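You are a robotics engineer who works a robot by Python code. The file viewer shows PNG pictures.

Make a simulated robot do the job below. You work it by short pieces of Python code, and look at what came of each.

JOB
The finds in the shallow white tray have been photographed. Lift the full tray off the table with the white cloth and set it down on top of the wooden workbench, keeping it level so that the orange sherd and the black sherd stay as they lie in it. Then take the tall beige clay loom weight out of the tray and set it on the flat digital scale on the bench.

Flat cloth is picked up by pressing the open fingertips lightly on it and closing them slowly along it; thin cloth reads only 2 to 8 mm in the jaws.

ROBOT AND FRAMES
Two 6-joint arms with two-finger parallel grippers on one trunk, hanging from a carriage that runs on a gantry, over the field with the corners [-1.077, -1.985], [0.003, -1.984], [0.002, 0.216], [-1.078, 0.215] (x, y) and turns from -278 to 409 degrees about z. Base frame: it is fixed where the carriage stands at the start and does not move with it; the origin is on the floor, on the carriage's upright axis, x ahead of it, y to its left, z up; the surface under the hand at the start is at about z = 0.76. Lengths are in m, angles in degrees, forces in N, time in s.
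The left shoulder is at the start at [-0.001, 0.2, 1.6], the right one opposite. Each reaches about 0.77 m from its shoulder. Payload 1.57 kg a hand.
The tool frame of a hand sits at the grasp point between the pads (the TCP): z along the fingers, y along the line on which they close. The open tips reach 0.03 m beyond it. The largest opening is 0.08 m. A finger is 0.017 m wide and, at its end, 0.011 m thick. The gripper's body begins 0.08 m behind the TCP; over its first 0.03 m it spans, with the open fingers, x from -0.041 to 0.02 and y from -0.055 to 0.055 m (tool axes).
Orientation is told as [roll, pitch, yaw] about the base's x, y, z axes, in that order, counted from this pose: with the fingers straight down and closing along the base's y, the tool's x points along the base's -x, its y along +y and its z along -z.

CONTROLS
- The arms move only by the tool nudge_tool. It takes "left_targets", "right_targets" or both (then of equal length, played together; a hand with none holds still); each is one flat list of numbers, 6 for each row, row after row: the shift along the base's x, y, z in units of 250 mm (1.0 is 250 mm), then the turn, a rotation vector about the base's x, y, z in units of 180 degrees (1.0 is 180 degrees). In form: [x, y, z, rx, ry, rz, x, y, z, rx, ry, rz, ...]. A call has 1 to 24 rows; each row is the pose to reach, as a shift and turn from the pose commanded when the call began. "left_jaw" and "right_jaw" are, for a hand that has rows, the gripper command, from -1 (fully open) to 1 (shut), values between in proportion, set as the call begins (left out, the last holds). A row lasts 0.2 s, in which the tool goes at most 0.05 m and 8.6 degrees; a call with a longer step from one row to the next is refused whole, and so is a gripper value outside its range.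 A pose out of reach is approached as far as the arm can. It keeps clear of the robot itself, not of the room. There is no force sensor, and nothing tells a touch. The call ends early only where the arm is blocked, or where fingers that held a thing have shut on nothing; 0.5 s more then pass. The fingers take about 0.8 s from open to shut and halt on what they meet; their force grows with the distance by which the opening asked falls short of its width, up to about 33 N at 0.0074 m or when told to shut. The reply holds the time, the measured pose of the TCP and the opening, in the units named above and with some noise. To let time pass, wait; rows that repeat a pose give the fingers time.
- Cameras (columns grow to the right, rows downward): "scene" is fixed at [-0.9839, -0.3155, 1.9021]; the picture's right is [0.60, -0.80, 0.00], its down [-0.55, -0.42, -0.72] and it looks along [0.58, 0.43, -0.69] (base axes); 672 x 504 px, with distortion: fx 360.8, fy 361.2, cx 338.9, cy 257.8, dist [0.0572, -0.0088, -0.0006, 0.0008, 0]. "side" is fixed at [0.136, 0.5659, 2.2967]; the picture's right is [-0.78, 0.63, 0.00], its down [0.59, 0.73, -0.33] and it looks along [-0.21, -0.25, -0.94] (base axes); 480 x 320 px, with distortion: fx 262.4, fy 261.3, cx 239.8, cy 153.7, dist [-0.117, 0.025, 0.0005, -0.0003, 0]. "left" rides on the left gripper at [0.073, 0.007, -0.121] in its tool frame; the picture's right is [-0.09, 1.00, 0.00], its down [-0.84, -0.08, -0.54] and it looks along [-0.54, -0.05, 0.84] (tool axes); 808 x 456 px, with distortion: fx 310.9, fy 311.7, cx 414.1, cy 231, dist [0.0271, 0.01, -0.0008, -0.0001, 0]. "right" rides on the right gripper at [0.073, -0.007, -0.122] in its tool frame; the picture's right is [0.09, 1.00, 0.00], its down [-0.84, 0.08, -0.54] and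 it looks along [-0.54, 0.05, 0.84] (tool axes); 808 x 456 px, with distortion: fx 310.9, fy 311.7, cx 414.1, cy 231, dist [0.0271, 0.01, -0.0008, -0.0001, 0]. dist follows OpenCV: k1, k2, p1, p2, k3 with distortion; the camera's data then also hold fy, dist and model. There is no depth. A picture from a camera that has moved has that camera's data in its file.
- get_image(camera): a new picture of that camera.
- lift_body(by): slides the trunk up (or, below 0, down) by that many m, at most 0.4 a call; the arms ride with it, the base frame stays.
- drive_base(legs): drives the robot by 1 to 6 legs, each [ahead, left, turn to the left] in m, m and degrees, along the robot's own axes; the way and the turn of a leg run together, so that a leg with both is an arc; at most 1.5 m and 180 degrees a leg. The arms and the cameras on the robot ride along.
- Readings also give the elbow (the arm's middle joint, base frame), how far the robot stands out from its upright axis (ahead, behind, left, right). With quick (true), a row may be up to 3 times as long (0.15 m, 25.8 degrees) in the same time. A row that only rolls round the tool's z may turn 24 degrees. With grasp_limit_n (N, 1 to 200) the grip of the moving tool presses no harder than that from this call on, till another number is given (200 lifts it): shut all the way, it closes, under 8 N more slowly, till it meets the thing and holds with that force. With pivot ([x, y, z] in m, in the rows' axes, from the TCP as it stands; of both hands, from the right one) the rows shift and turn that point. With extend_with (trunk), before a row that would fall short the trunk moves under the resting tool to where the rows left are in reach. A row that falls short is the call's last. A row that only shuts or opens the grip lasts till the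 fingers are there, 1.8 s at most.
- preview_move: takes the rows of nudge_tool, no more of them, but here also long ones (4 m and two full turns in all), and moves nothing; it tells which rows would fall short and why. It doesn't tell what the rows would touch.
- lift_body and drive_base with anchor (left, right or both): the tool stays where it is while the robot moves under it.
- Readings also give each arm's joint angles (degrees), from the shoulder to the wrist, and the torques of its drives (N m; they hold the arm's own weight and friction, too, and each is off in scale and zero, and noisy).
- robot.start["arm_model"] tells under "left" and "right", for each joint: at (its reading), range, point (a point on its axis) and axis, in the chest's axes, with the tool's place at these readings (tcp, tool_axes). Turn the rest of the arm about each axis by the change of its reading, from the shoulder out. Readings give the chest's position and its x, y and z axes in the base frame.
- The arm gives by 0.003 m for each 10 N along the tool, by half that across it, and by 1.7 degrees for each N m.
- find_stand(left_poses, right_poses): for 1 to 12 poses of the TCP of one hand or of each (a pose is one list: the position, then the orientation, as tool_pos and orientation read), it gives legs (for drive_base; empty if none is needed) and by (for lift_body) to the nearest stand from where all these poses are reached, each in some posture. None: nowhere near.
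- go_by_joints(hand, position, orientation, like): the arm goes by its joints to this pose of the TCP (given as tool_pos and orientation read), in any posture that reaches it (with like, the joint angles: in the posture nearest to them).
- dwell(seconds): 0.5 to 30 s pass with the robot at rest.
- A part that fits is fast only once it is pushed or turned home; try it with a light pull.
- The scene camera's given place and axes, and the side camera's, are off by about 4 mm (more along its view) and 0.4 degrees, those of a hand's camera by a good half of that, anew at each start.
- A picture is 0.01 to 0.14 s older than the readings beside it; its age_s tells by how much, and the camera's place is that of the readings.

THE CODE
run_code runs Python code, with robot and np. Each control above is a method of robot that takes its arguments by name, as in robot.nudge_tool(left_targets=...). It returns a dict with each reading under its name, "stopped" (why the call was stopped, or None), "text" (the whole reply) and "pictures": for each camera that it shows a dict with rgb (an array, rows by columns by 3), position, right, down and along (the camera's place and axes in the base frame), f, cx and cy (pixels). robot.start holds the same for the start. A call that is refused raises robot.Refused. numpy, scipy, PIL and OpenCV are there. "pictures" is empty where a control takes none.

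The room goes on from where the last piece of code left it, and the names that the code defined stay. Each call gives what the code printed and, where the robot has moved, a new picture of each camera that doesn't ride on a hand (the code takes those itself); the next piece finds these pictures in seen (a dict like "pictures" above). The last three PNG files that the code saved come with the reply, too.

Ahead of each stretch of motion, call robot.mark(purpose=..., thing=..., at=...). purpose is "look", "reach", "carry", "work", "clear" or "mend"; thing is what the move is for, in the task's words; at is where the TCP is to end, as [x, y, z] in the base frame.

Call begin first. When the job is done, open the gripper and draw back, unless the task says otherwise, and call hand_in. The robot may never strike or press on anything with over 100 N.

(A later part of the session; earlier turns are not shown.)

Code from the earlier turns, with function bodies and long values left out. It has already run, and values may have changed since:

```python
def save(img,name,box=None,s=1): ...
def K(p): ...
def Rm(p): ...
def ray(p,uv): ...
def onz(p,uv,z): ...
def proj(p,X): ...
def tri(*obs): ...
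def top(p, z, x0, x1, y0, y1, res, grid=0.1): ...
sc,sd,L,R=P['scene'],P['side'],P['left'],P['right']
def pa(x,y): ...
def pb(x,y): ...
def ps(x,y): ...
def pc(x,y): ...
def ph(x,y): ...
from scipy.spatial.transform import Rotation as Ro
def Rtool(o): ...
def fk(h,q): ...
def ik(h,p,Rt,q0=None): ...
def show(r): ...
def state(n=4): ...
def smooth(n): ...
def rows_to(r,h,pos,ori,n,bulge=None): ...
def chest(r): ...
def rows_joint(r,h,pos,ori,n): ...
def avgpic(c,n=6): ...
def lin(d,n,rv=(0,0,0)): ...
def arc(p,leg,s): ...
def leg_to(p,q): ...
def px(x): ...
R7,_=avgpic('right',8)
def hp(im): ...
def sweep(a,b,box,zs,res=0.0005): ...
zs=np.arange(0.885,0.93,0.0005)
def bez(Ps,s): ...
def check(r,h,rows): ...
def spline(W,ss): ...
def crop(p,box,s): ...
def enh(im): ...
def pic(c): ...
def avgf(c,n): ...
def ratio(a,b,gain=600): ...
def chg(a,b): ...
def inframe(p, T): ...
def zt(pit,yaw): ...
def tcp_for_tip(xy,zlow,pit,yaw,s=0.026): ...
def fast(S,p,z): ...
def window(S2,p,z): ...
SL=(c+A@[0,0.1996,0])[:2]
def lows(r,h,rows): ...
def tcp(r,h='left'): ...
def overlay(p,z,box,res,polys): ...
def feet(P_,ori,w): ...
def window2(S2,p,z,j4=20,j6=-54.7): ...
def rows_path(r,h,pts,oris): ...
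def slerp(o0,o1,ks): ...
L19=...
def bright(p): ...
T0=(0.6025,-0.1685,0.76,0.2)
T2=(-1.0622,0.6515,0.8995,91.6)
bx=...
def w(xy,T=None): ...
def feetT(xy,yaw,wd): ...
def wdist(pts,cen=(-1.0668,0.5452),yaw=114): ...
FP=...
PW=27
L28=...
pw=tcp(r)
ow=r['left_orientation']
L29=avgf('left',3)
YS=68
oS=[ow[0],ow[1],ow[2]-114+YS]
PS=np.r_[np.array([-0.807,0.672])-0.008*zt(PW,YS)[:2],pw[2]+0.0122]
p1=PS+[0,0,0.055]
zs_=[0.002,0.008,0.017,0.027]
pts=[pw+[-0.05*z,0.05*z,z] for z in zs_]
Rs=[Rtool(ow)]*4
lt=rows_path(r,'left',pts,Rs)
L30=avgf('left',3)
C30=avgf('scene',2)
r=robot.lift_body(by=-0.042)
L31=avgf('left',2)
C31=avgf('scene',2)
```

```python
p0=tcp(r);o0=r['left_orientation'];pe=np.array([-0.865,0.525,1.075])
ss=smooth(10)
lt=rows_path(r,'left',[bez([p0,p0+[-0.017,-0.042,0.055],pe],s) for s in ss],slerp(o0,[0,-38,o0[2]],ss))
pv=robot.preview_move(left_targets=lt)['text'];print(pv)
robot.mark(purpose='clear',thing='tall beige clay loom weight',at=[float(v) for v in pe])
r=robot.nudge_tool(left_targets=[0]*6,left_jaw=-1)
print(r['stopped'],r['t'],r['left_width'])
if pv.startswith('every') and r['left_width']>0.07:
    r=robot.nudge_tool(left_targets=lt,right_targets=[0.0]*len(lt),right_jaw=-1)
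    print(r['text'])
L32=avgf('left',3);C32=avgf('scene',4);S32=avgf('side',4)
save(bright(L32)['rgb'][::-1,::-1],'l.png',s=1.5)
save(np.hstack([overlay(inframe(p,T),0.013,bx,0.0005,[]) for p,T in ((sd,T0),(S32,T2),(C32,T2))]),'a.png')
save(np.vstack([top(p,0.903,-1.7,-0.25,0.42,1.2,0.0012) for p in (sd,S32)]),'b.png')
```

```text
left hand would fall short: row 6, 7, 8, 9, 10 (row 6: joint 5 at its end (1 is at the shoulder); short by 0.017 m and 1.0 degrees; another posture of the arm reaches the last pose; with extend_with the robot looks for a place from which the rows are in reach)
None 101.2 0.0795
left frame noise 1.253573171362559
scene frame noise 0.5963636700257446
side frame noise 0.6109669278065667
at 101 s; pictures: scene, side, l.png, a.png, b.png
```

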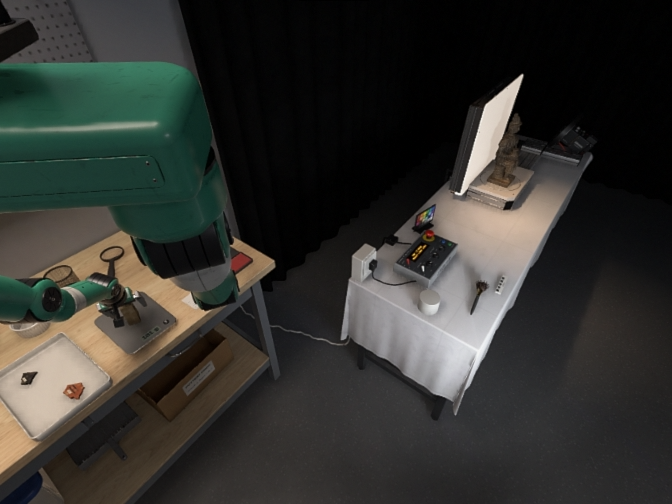

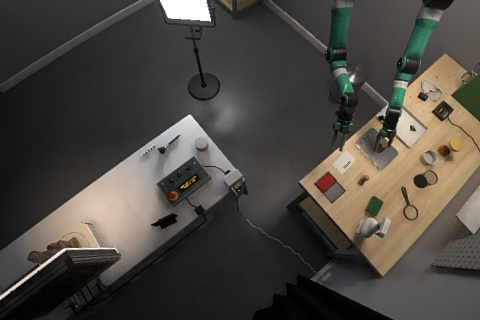

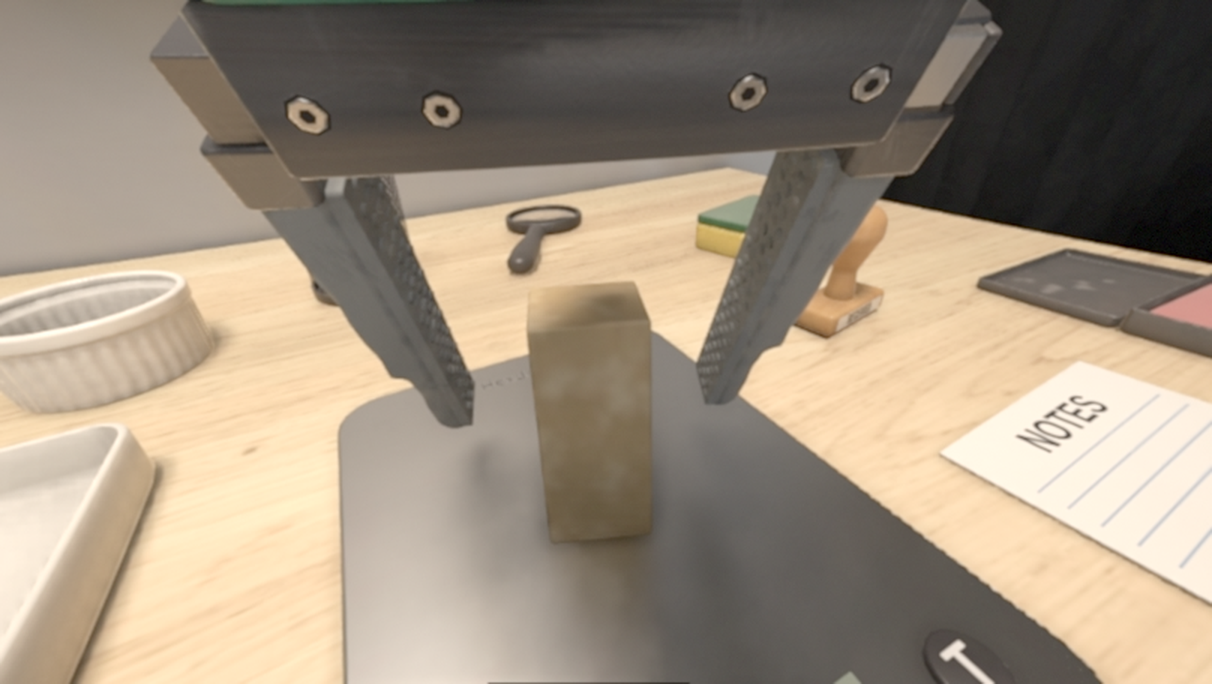

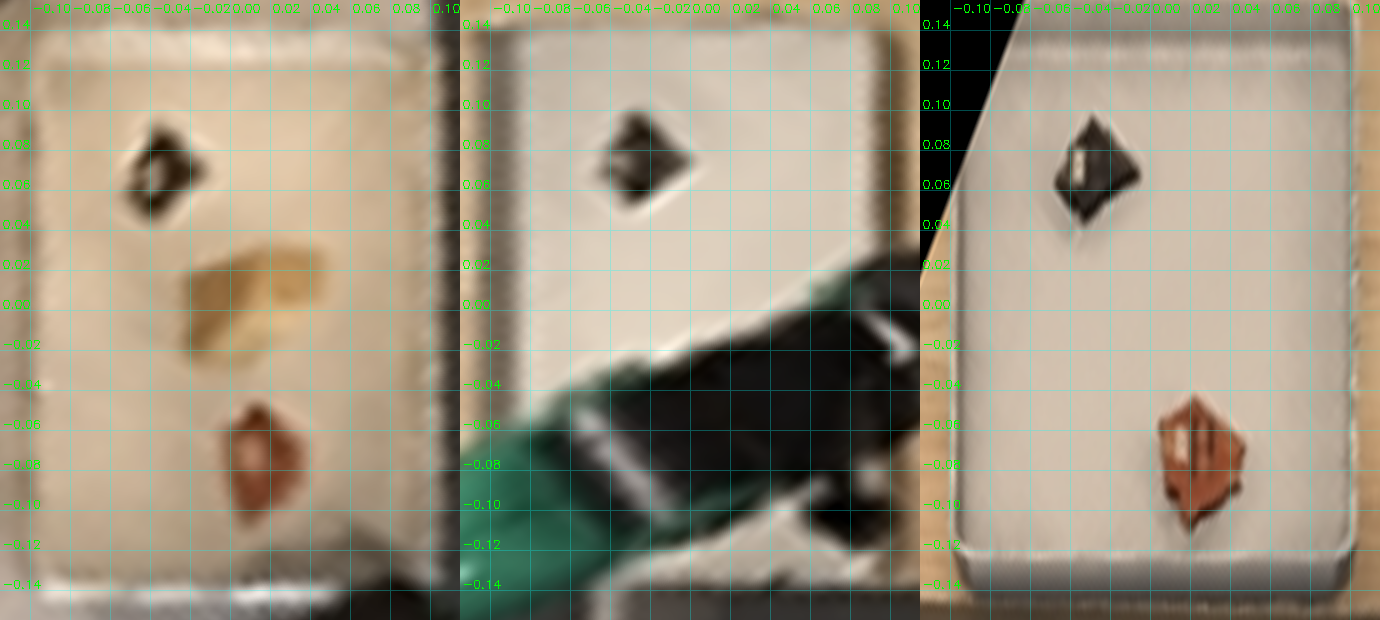

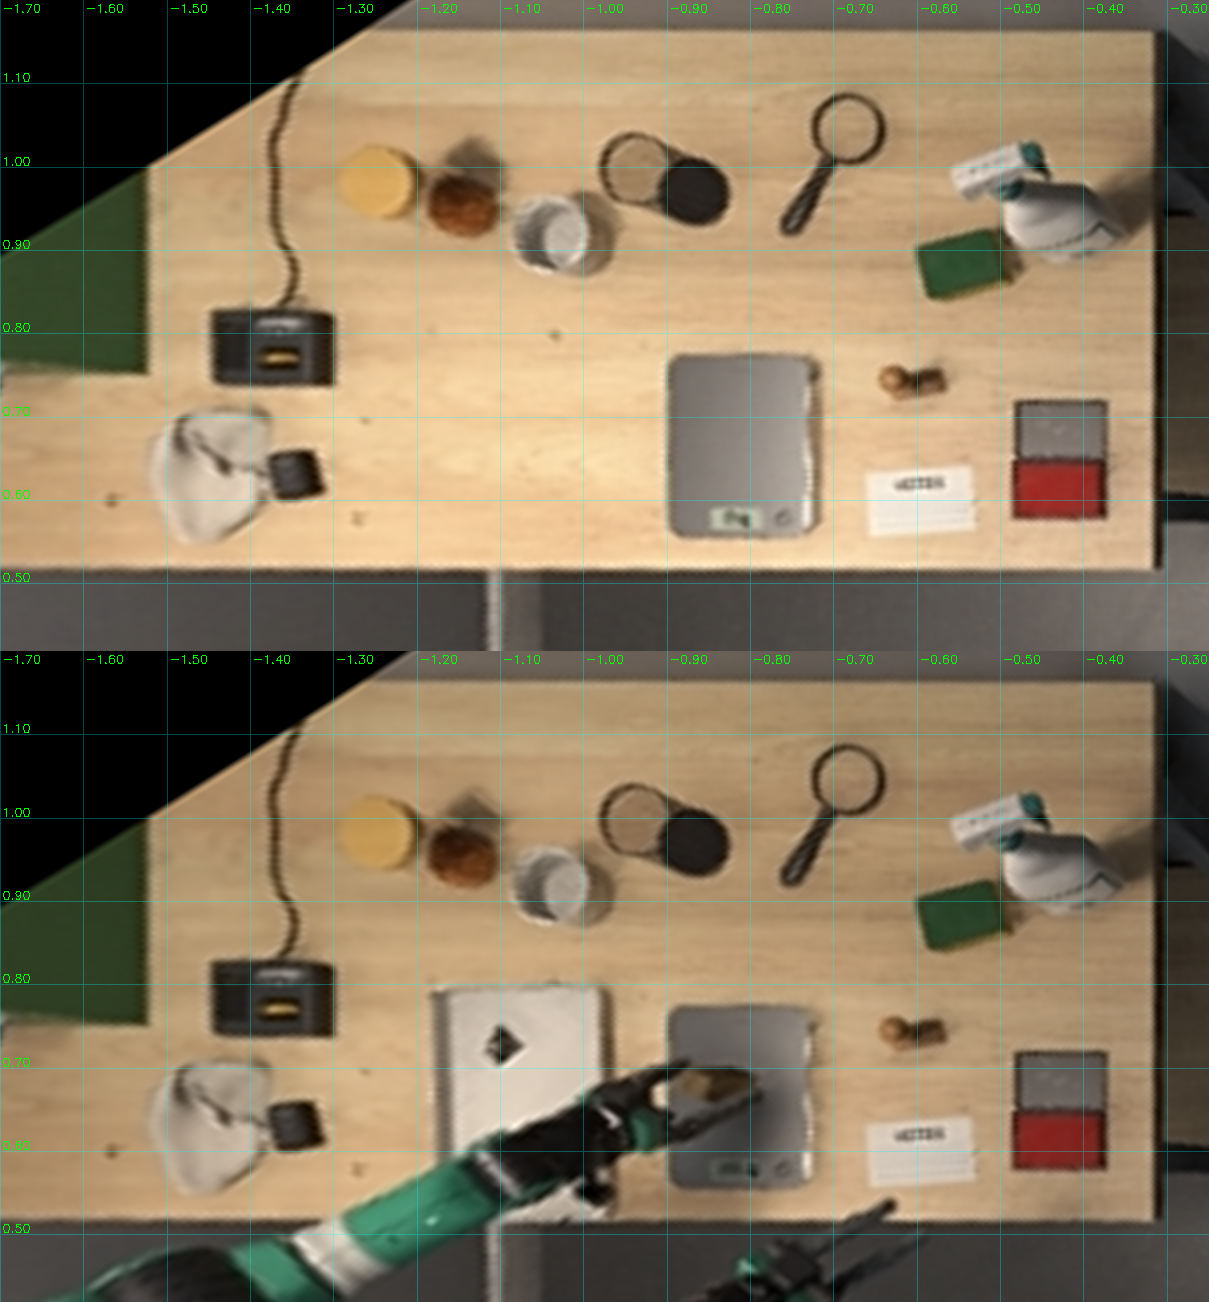

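```python
p0=tcp(r);o0=r['left_orientation'];pe=np.array([-0.87,0.52,1.07])
ss=smooth(11)
pts=[bez([p0,p0+[-0.02,-0.05,0.04],pe],s) for s in ss];Rs=slerp(o0,[0,-46,55],ss)
print([round(wdist(p+(FP+np.sign(FP[:,1:2])*[0,0.009,0])@Rt.T-[0,0,0.013],(-0.8065,0.672),68),3) for p,Rt in zip(pts,Rs)])
lt=rows_path(r,'left',pts,Rs)
pv=robot.preview_move(left_targets=lt)['text'];print(pv)
if pv.startswith('every'):
    robot.mark(purpose='clear',thing='tall beige clay loom weight',at=[float(v) for v in pe])
    r=robot.nudge_tool(left_targets=lt,right_targets=[0.0]*len(lt),right_jaw=-1)
    print(r['text'])
L33=avgf('left',3);C33=avgf('scene',4)
save(bright(L33)['rgb'][::-1,::-1],'l.png',s=1.5)
save(crop(C33,(0,260,220,460),5),'a.png')
```

```text
[np.float64(0.023), np.float64(0.023), np.float64(0.022), np.float64(0.021), np.float64(0.029), np.float64(0.047), np.float64(0.07), np.float64(0.093), np.float64(0.114), np.float64(0.128), np.float64(0.133)]
every row is in reach
t: 104.7
left_tool_pos: [-0.8687, 0.521, 1.0702]
left_orientation: [0.1, -46.3, 55.1]
left_width: 0.0795
left_joint angles: [-28.8, -22.3, 0.0, 102.0, -37.7, -47.2, 56.5]
left_joint torques: [0.4, 1.31, 0.0, 5.23, -0.31, 0.36, 0.01]
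left_elbow: [-1.1797, 0.3236, 1.3024]
right_tool_pos: [-0.5102, 0.5102, 1.1404]
right_orientation: [0.0, -41.8, 45.3]
right_width: 0.0799
right_joint angles: [-14.2, 24.1, 0.0, 68.4, -11.9, -52.1, 18.0]
right_joint torques: [-0.58, 13.12, 0.41, 4.86, -0.24, 0.81, 0.02]
right_elbow: [-0.7343, 0.1986, 1.3289]
left joints allow a turn about the tool's z of: [230.0, -110.0]
right joints allow a turn about the tool's z of: [150.0, -190.0]
trunk travel left (down, up): [-0.593, 0.043]
robot x, y, heading: [-0.9601, 0.2074, 45.6]
stands out: [0.555, 0.139, 0.302, 0.276]
chest position: [-0.9578, 0.2078, 1.5938]
chest axes: [[0.7037, 0.7105, 0.0], [-0.7105, 0.7037, 0.0], [0.0, 0.0, 1.0]]
left frame noise 5.55696024596701
scene frame noise 0.5957384557993609
at 105 s; pictures: scene, side, l.png, a.png
```

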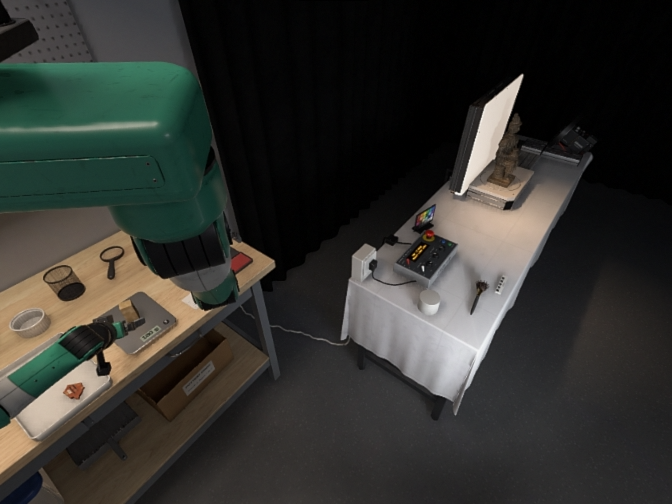

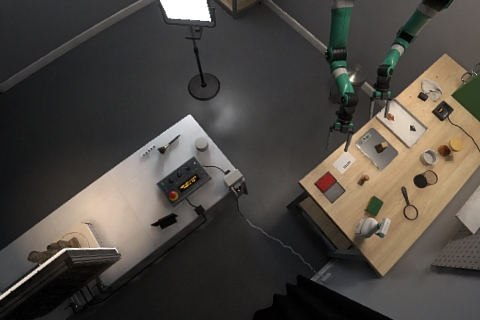

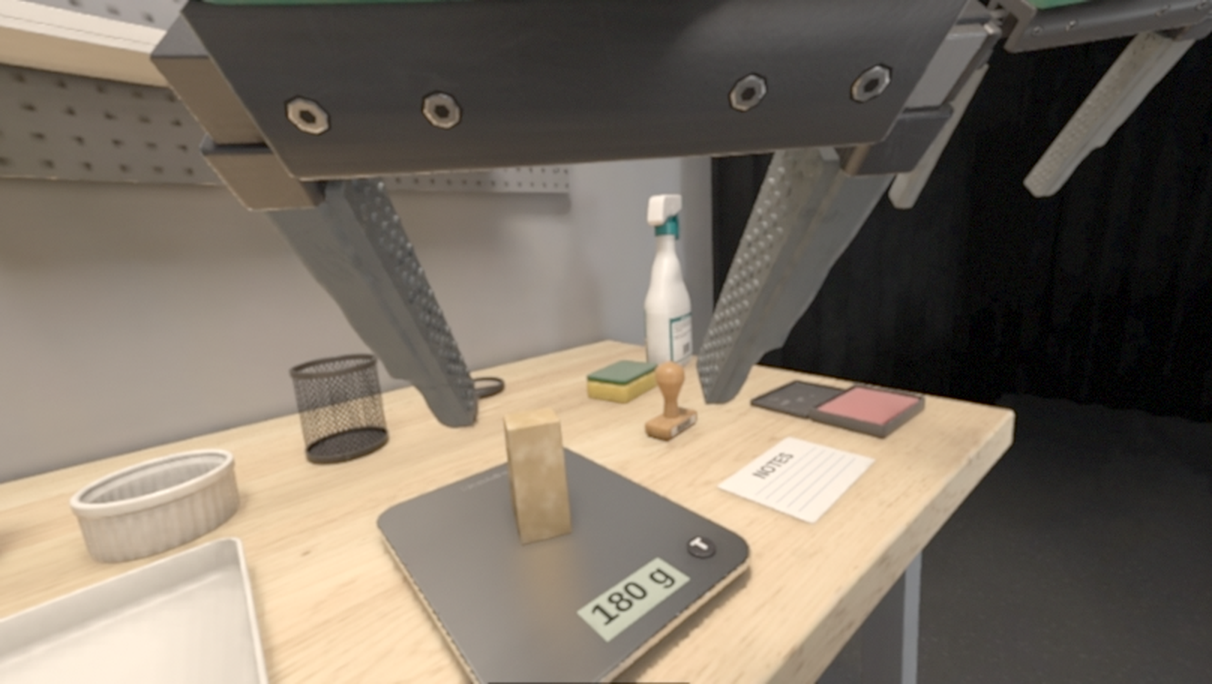

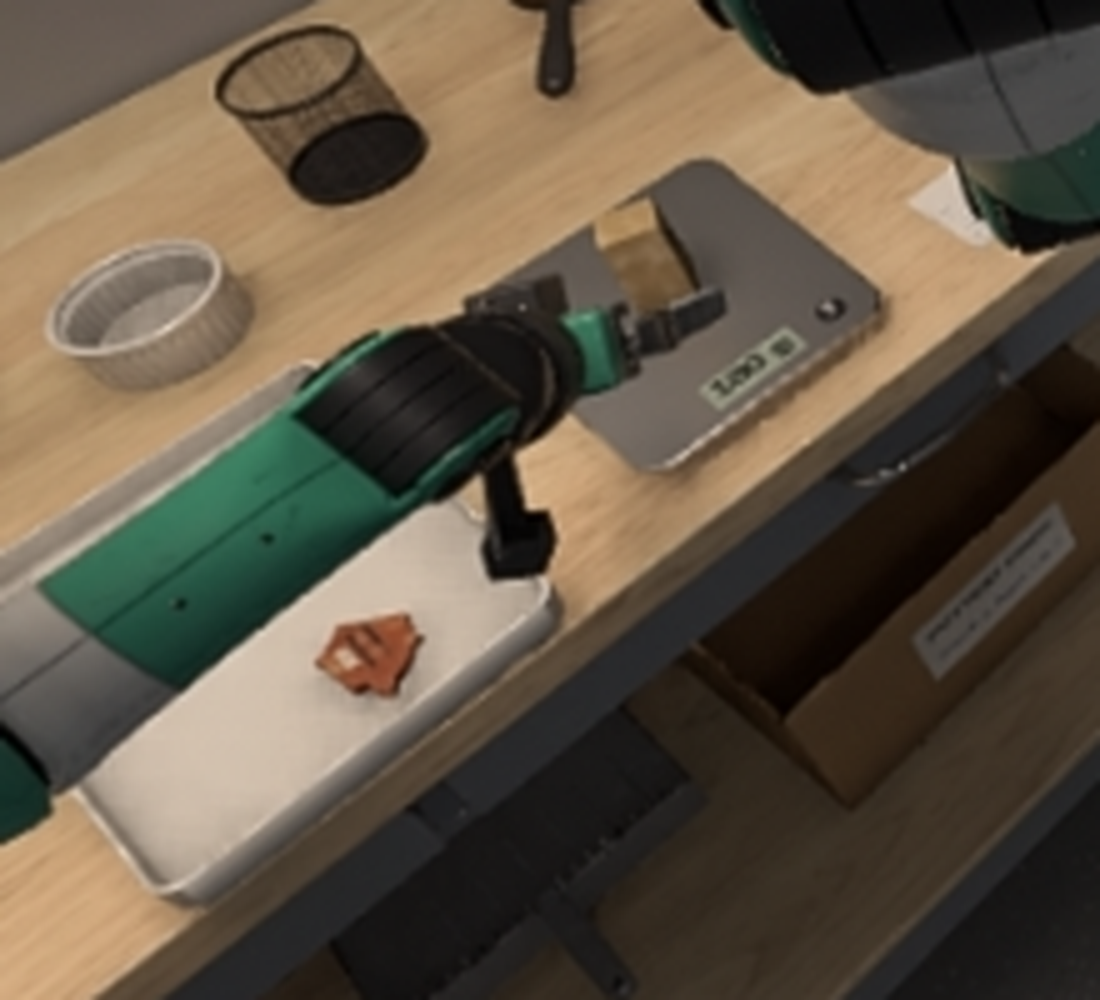

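Request:
hand_in()

```text
Handed in.
```

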